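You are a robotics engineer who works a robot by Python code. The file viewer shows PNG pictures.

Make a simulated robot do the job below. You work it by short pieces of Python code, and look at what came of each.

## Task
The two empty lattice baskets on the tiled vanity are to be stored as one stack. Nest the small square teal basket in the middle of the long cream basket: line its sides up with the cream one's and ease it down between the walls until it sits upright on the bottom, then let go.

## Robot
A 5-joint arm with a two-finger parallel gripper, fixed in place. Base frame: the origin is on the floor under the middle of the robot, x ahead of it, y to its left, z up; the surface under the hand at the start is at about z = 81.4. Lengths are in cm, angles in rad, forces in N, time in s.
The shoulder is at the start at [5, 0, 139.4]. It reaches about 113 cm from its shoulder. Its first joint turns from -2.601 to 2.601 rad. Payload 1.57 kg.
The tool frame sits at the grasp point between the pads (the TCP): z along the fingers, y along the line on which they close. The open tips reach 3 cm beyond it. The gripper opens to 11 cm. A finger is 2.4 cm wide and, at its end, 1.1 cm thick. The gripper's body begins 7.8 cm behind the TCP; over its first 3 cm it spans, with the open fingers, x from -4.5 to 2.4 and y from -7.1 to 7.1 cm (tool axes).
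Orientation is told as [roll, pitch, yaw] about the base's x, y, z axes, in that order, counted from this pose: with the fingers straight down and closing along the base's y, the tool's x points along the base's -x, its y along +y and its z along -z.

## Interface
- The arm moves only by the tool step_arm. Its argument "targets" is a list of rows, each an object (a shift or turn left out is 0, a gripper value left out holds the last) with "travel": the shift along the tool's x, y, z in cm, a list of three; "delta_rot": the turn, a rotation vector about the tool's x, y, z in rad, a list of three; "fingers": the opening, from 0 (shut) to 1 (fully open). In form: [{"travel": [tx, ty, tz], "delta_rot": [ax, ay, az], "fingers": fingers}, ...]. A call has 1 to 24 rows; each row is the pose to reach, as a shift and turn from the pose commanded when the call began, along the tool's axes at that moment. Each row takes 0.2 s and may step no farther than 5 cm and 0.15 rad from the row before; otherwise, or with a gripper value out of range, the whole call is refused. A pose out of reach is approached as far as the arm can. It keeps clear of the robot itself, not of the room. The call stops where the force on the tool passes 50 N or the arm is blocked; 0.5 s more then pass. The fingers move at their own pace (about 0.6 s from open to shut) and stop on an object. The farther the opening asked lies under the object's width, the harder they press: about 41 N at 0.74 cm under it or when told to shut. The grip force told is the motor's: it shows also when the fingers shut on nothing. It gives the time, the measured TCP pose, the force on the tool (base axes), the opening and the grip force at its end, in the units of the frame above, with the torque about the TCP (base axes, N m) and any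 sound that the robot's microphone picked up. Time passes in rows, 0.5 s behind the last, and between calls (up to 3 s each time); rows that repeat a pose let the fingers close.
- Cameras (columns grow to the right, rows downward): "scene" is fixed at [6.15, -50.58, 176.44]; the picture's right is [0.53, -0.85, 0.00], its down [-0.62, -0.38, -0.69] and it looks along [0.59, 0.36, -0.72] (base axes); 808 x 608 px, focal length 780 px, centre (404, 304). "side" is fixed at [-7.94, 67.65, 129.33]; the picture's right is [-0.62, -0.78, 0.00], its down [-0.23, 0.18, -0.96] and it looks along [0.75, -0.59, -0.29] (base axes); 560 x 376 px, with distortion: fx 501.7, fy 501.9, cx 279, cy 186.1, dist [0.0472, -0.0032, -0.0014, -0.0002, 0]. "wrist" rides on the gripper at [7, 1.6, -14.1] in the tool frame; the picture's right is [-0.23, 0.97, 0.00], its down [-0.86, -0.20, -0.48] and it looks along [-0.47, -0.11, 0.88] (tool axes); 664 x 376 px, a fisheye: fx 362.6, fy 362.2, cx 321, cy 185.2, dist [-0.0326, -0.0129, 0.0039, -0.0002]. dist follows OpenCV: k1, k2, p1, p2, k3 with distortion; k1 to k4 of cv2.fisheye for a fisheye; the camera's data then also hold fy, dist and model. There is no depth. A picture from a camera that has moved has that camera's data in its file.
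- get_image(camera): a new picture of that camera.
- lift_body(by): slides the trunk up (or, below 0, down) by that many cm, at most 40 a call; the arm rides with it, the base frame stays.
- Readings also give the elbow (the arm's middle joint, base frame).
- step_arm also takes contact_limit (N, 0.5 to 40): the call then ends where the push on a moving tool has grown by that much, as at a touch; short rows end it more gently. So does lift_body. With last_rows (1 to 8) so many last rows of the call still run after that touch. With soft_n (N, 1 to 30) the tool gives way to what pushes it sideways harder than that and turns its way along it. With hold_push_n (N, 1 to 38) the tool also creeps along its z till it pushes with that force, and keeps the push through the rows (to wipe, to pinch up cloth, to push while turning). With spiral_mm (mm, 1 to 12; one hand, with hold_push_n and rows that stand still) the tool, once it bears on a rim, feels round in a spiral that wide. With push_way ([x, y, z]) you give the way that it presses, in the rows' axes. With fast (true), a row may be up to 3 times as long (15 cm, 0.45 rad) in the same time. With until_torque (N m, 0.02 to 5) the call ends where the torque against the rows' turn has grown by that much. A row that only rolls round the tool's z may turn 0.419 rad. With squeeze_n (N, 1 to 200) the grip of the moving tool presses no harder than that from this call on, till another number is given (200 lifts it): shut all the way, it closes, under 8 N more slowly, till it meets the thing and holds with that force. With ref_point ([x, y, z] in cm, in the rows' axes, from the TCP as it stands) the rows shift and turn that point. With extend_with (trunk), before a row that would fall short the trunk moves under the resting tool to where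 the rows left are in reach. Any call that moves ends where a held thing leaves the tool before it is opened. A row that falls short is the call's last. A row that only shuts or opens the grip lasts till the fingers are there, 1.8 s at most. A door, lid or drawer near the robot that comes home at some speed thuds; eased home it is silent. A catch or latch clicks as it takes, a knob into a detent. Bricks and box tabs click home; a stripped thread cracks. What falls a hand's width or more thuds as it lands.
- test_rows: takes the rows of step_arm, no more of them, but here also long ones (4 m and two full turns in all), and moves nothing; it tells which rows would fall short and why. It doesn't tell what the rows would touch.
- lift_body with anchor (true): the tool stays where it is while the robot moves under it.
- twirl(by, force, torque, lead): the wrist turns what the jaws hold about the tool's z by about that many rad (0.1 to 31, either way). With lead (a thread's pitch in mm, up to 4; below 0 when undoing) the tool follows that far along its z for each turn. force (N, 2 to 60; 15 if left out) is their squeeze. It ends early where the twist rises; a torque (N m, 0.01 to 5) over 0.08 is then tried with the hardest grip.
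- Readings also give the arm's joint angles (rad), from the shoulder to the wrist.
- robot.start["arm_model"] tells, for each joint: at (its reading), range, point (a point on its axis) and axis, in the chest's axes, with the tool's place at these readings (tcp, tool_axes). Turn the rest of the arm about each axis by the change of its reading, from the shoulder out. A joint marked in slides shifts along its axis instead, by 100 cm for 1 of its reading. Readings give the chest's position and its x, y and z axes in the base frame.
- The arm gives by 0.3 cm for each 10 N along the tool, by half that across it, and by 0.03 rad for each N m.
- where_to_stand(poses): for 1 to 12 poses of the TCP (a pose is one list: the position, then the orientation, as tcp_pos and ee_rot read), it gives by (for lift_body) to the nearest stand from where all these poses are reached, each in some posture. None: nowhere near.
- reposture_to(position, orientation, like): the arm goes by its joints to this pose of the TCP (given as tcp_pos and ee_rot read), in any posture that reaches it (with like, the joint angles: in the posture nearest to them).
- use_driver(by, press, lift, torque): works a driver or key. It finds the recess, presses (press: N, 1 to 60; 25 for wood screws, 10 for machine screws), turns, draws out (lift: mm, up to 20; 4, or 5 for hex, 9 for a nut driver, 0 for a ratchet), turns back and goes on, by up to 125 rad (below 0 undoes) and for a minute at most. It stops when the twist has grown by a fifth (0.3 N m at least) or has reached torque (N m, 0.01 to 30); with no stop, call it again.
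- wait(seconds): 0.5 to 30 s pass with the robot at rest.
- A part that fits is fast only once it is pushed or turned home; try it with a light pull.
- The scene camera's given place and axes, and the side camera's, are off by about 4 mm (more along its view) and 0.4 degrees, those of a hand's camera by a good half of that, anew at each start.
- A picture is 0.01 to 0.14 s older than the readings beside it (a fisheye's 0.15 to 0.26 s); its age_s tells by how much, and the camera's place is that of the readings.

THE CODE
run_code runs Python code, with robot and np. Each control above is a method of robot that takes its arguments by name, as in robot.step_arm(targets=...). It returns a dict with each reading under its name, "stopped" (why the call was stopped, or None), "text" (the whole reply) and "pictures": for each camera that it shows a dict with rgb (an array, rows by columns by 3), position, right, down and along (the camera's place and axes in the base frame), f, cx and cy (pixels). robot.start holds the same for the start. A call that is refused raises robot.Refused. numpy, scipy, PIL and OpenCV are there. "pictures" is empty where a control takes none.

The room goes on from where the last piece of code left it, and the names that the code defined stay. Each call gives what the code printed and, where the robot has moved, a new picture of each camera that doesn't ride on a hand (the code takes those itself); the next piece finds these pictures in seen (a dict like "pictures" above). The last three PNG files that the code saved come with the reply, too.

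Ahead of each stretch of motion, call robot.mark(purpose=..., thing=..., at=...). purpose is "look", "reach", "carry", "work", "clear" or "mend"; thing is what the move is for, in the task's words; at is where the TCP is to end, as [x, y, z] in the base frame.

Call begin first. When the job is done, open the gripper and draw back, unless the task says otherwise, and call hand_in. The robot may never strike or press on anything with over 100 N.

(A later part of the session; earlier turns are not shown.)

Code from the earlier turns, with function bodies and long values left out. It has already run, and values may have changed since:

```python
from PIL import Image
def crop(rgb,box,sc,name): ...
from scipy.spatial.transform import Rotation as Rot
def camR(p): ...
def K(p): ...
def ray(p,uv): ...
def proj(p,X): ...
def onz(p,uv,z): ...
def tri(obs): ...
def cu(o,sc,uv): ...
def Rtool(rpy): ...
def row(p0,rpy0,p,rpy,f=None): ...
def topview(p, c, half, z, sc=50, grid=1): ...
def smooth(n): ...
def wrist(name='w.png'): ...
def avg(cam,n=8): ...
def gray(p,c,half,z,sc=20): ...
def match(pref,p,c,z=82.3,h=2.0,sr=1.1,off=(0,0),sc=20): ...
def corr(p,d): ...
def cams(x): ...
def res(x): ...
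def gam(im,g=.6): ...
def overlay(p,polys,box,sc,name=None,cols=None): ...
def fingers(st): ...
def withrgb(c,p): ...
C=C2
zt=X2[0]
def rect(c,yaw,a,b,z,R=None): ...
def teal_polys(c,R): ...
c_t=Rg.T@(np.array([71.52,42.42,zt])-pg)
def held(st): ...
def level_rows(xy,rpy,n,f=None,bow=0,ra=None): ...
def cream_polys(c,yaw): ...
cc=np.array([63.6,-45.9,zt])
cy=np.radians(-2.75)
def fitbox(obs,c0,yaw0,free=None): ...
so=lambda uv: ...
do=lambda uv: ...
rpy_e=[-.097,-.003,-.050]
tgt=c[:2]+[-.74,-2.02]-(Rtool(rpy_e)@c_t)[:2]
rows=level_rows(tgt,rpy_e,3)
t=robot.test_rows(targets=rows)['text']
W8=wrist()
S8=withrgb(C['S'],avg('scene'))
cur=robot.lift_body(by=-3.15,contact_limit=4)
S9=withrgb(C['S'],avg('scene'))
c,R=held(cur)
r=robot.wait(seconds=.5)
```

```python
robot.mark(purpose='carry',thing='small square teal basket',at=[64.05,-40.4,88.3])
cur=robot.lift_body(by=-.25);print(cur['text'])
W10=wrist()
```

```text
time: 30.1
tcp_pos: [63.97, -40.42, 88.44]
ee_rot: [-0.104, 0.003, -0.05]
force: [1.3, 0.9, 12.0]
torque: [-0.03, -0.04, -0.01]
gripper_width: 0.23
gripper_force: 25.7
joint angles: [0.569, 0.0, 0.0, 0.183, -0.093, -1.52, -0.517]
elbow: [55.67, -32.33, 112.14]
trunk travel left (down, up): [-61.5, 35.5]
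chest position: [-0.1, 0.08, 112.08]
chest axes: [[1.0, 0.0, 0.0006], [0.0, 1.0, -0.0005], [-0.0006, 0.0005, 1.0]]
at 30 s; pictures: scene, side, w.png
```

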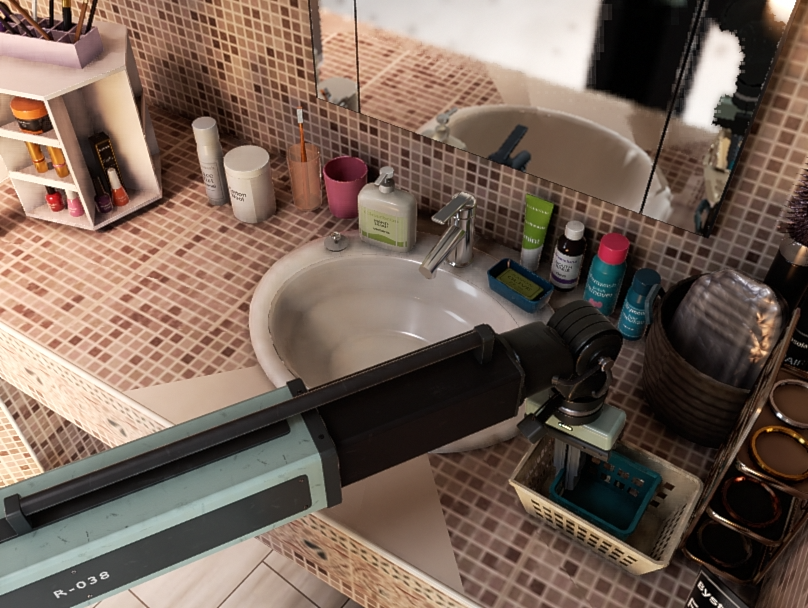

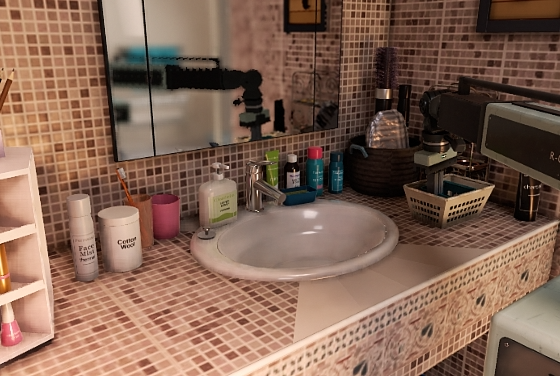

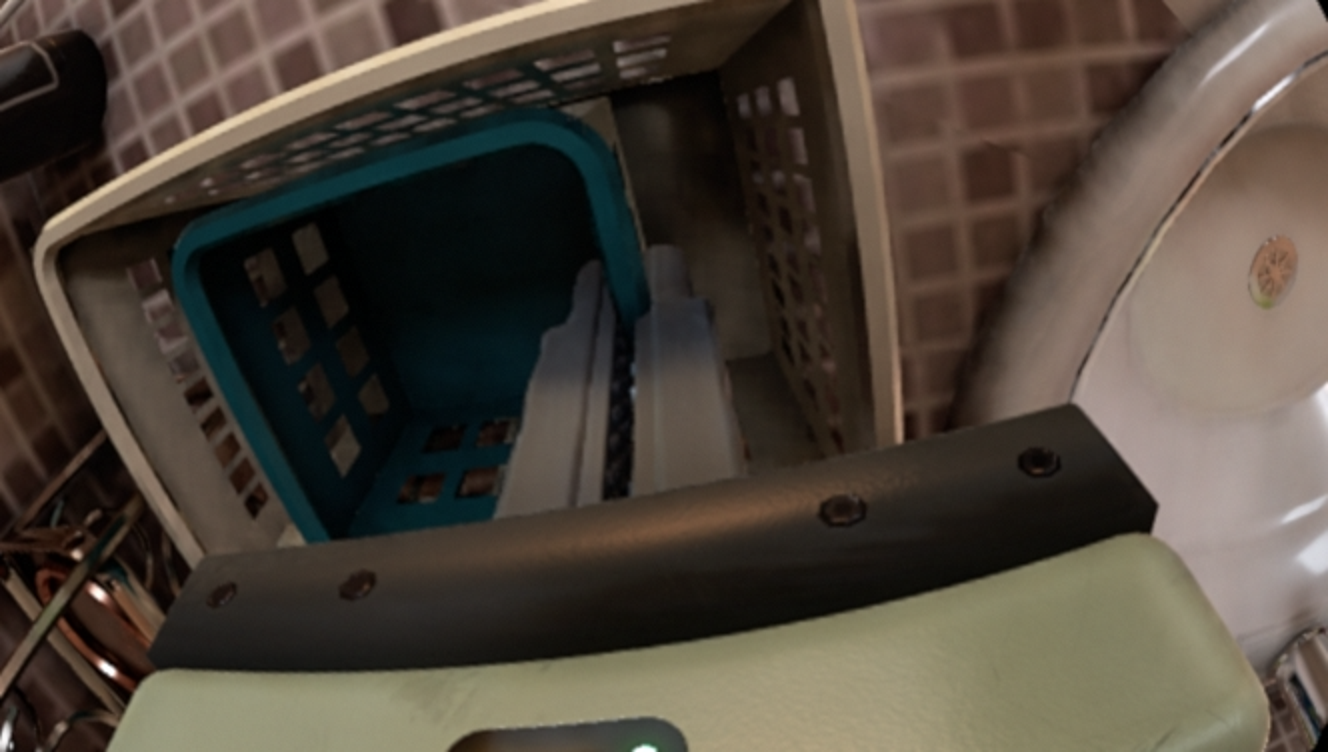

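```python
robot.mark(purpose='clear',thing='small square teal basket',at=[64.0,-40.4,106.4])
cur=robot.step_arm(targets=[{'fingers':.26}]);print(cur['text'])
if cur['gripper_width']>2.2:
    cur=robot.lift_body(by=18);print(cur['text'])
W11=wrist();W11=avg('wrist')
S11=withrgb(C['S'],avg('scene'))
Image.fromarray(gam(topview(W11,(63.3,-45.3),(8.5,12),zt+8.4,50))).save('a.png')
overlay(S11,teal_polys([63.55,-45.95,zt+.45],Rot.from_euler('z',cy).as_matrix())[1:2]+cream_polys(cc,cy)[1:],(500,370,720,590),5,'b.png');
```

```text
time: 31.5
tcp_pos: [63.98, -40.44, 88.41]
ee_rot: [-0.103, 0.004, -0.05]
force: [-0.3, -0.1, -0.4]
mean force: [0.07, -0.32, 2.58]
torque: [0.01, -0.03, 0.01]
gripper_width: 2.87
gripper_force: 0.1
joint angles: [0.569, 0.0, 0.0, 0.183, -0.091, -1.522, -0.518]
elbow: [55.67, -32.33, 112.14]
joints allow a turn about the tool's z of: [3.491, -2.443]
trunk travel left (down, up): [-61.6, 35.4]
chest position: [0.04, -0.09, 112.2]
chest axes: [[1.0, 0.0, 0.0], [0.0, 1.0, 0.0], [0.0, 0.0, 1.0]]
time: 33.9
tcp_pos: [64.07, -40.39, 106.54]
ee_rot: [-0.103, 0.004, -0.05]
force: [-0.5, -0.3, 0.5]
torque: [-0.01, 0.01, 0.0]
gripper_width: 2.87
gripper_force: 0.0
joint angles: [0.571, 0.0, 0.0, 0.183, -0.091, -1.522, -0.518]
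elbow: [55.6, -32.63, 130.1]
trunk travel left (down, up): [-79.6, 17.4]
chest position: [0.06, 0.02, 130.17]
chest axes: [[1.0, 0.0, -0.0001], [0.0, 1.0, 0.0], [0.0001, 0.0, 1.0]]
at 34 s; pictures: scene, side, w.png, a.png, b.png
```

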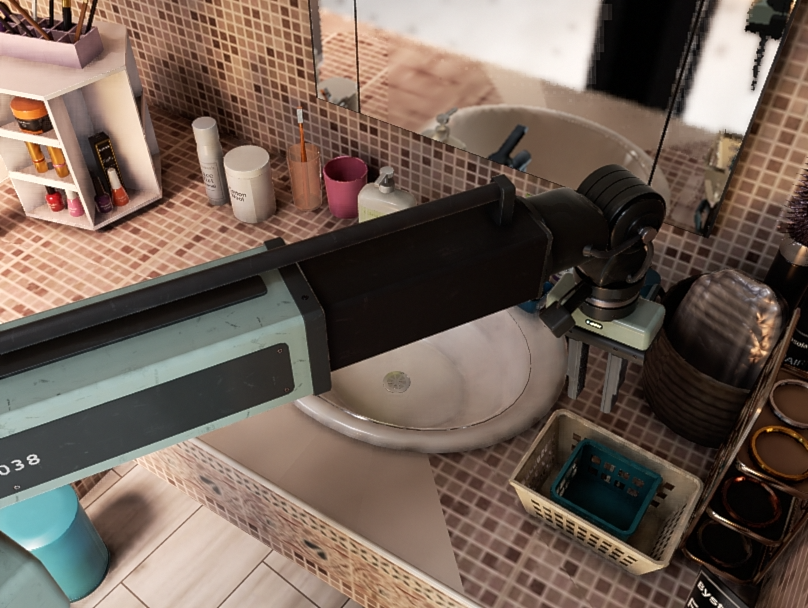

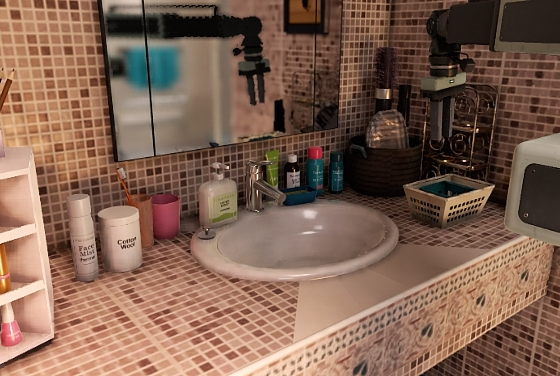

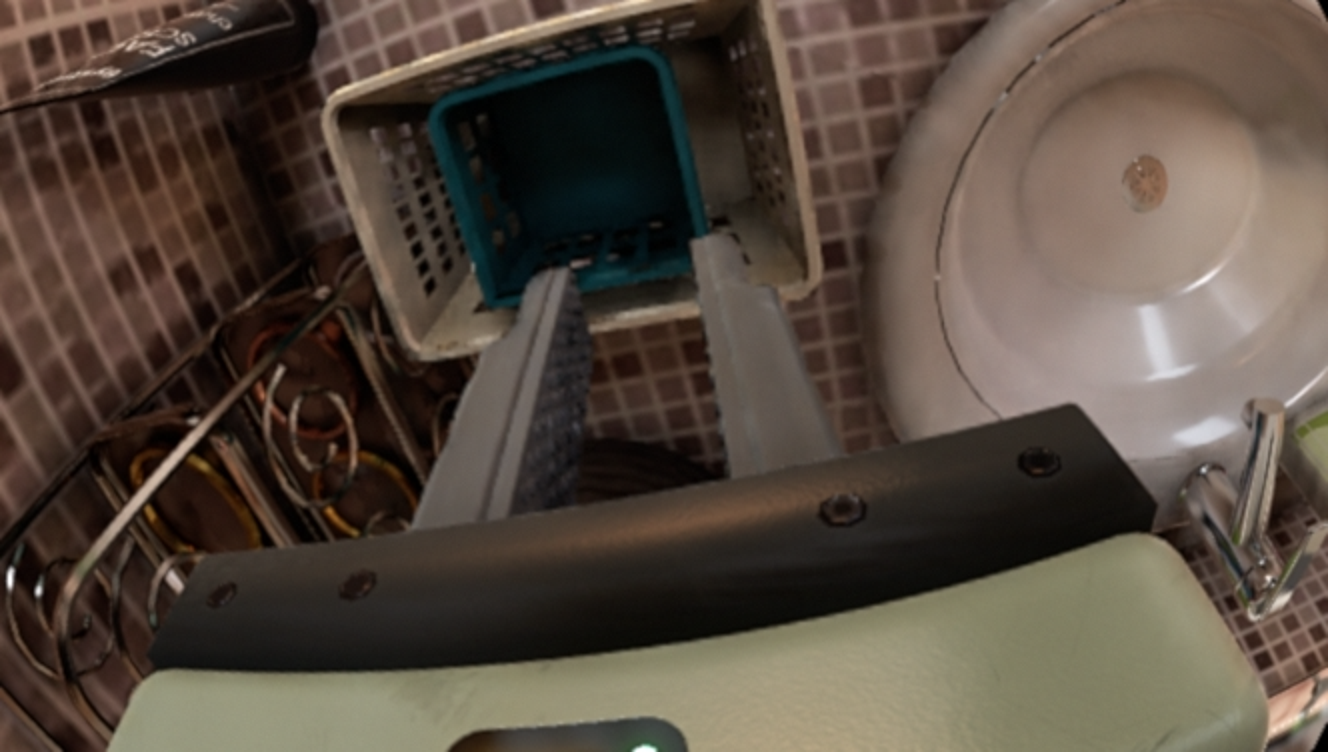

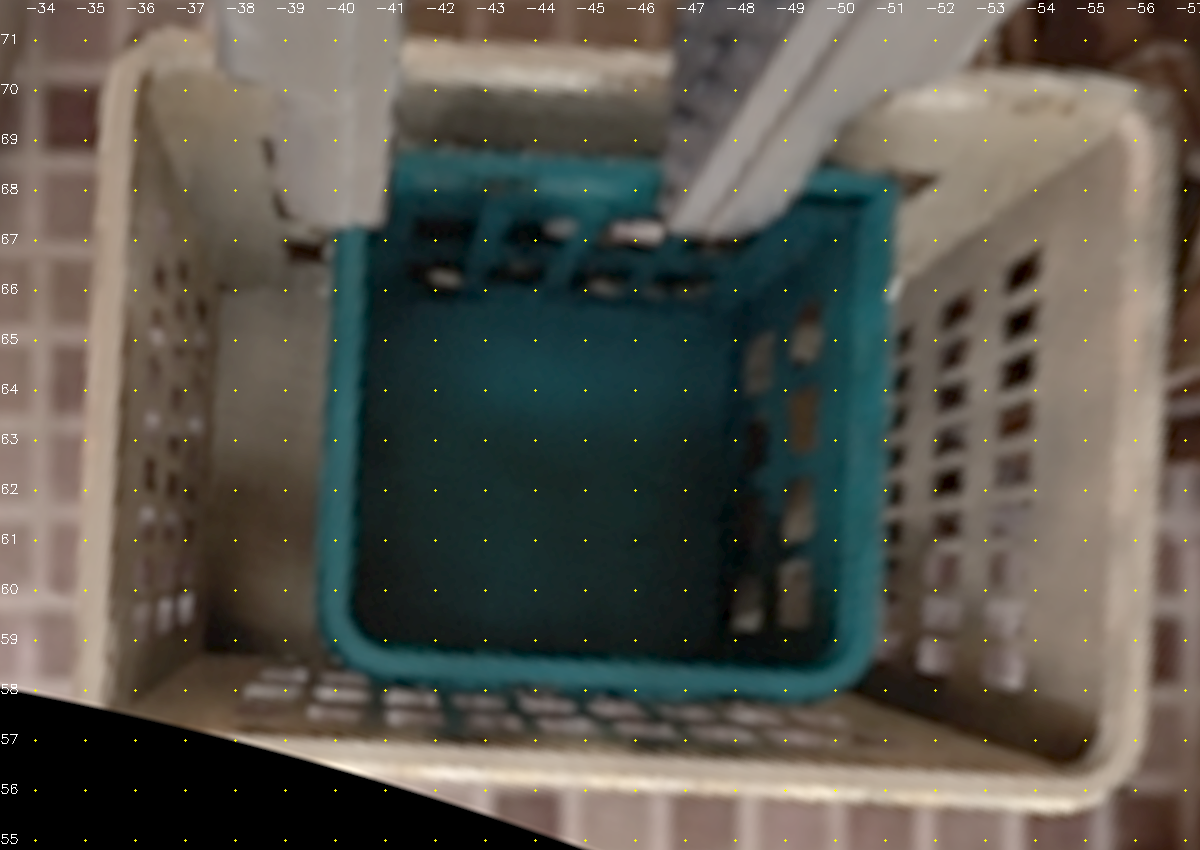

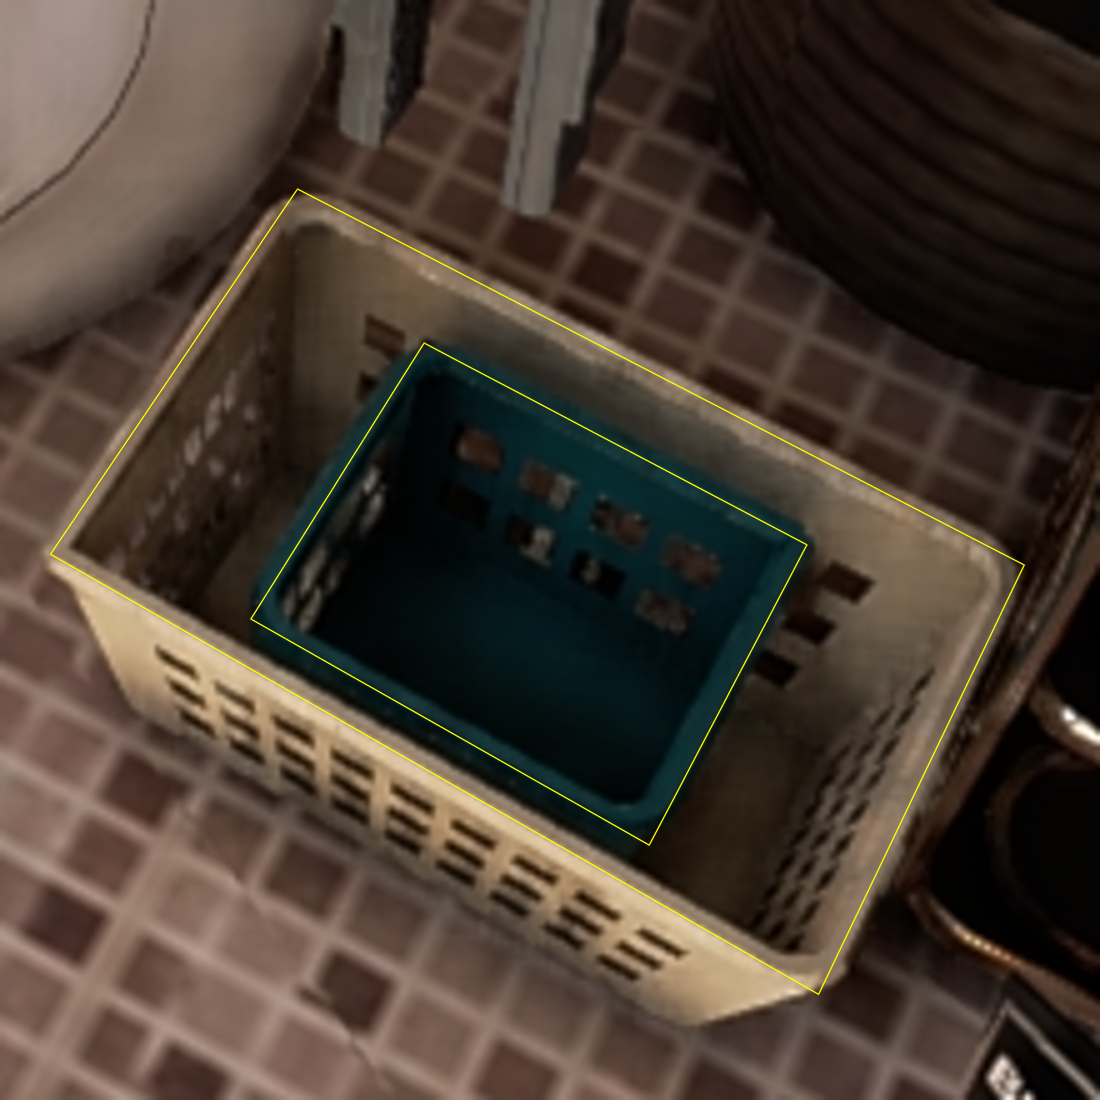

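Request:
hand_in()

```text
Handed in.
```

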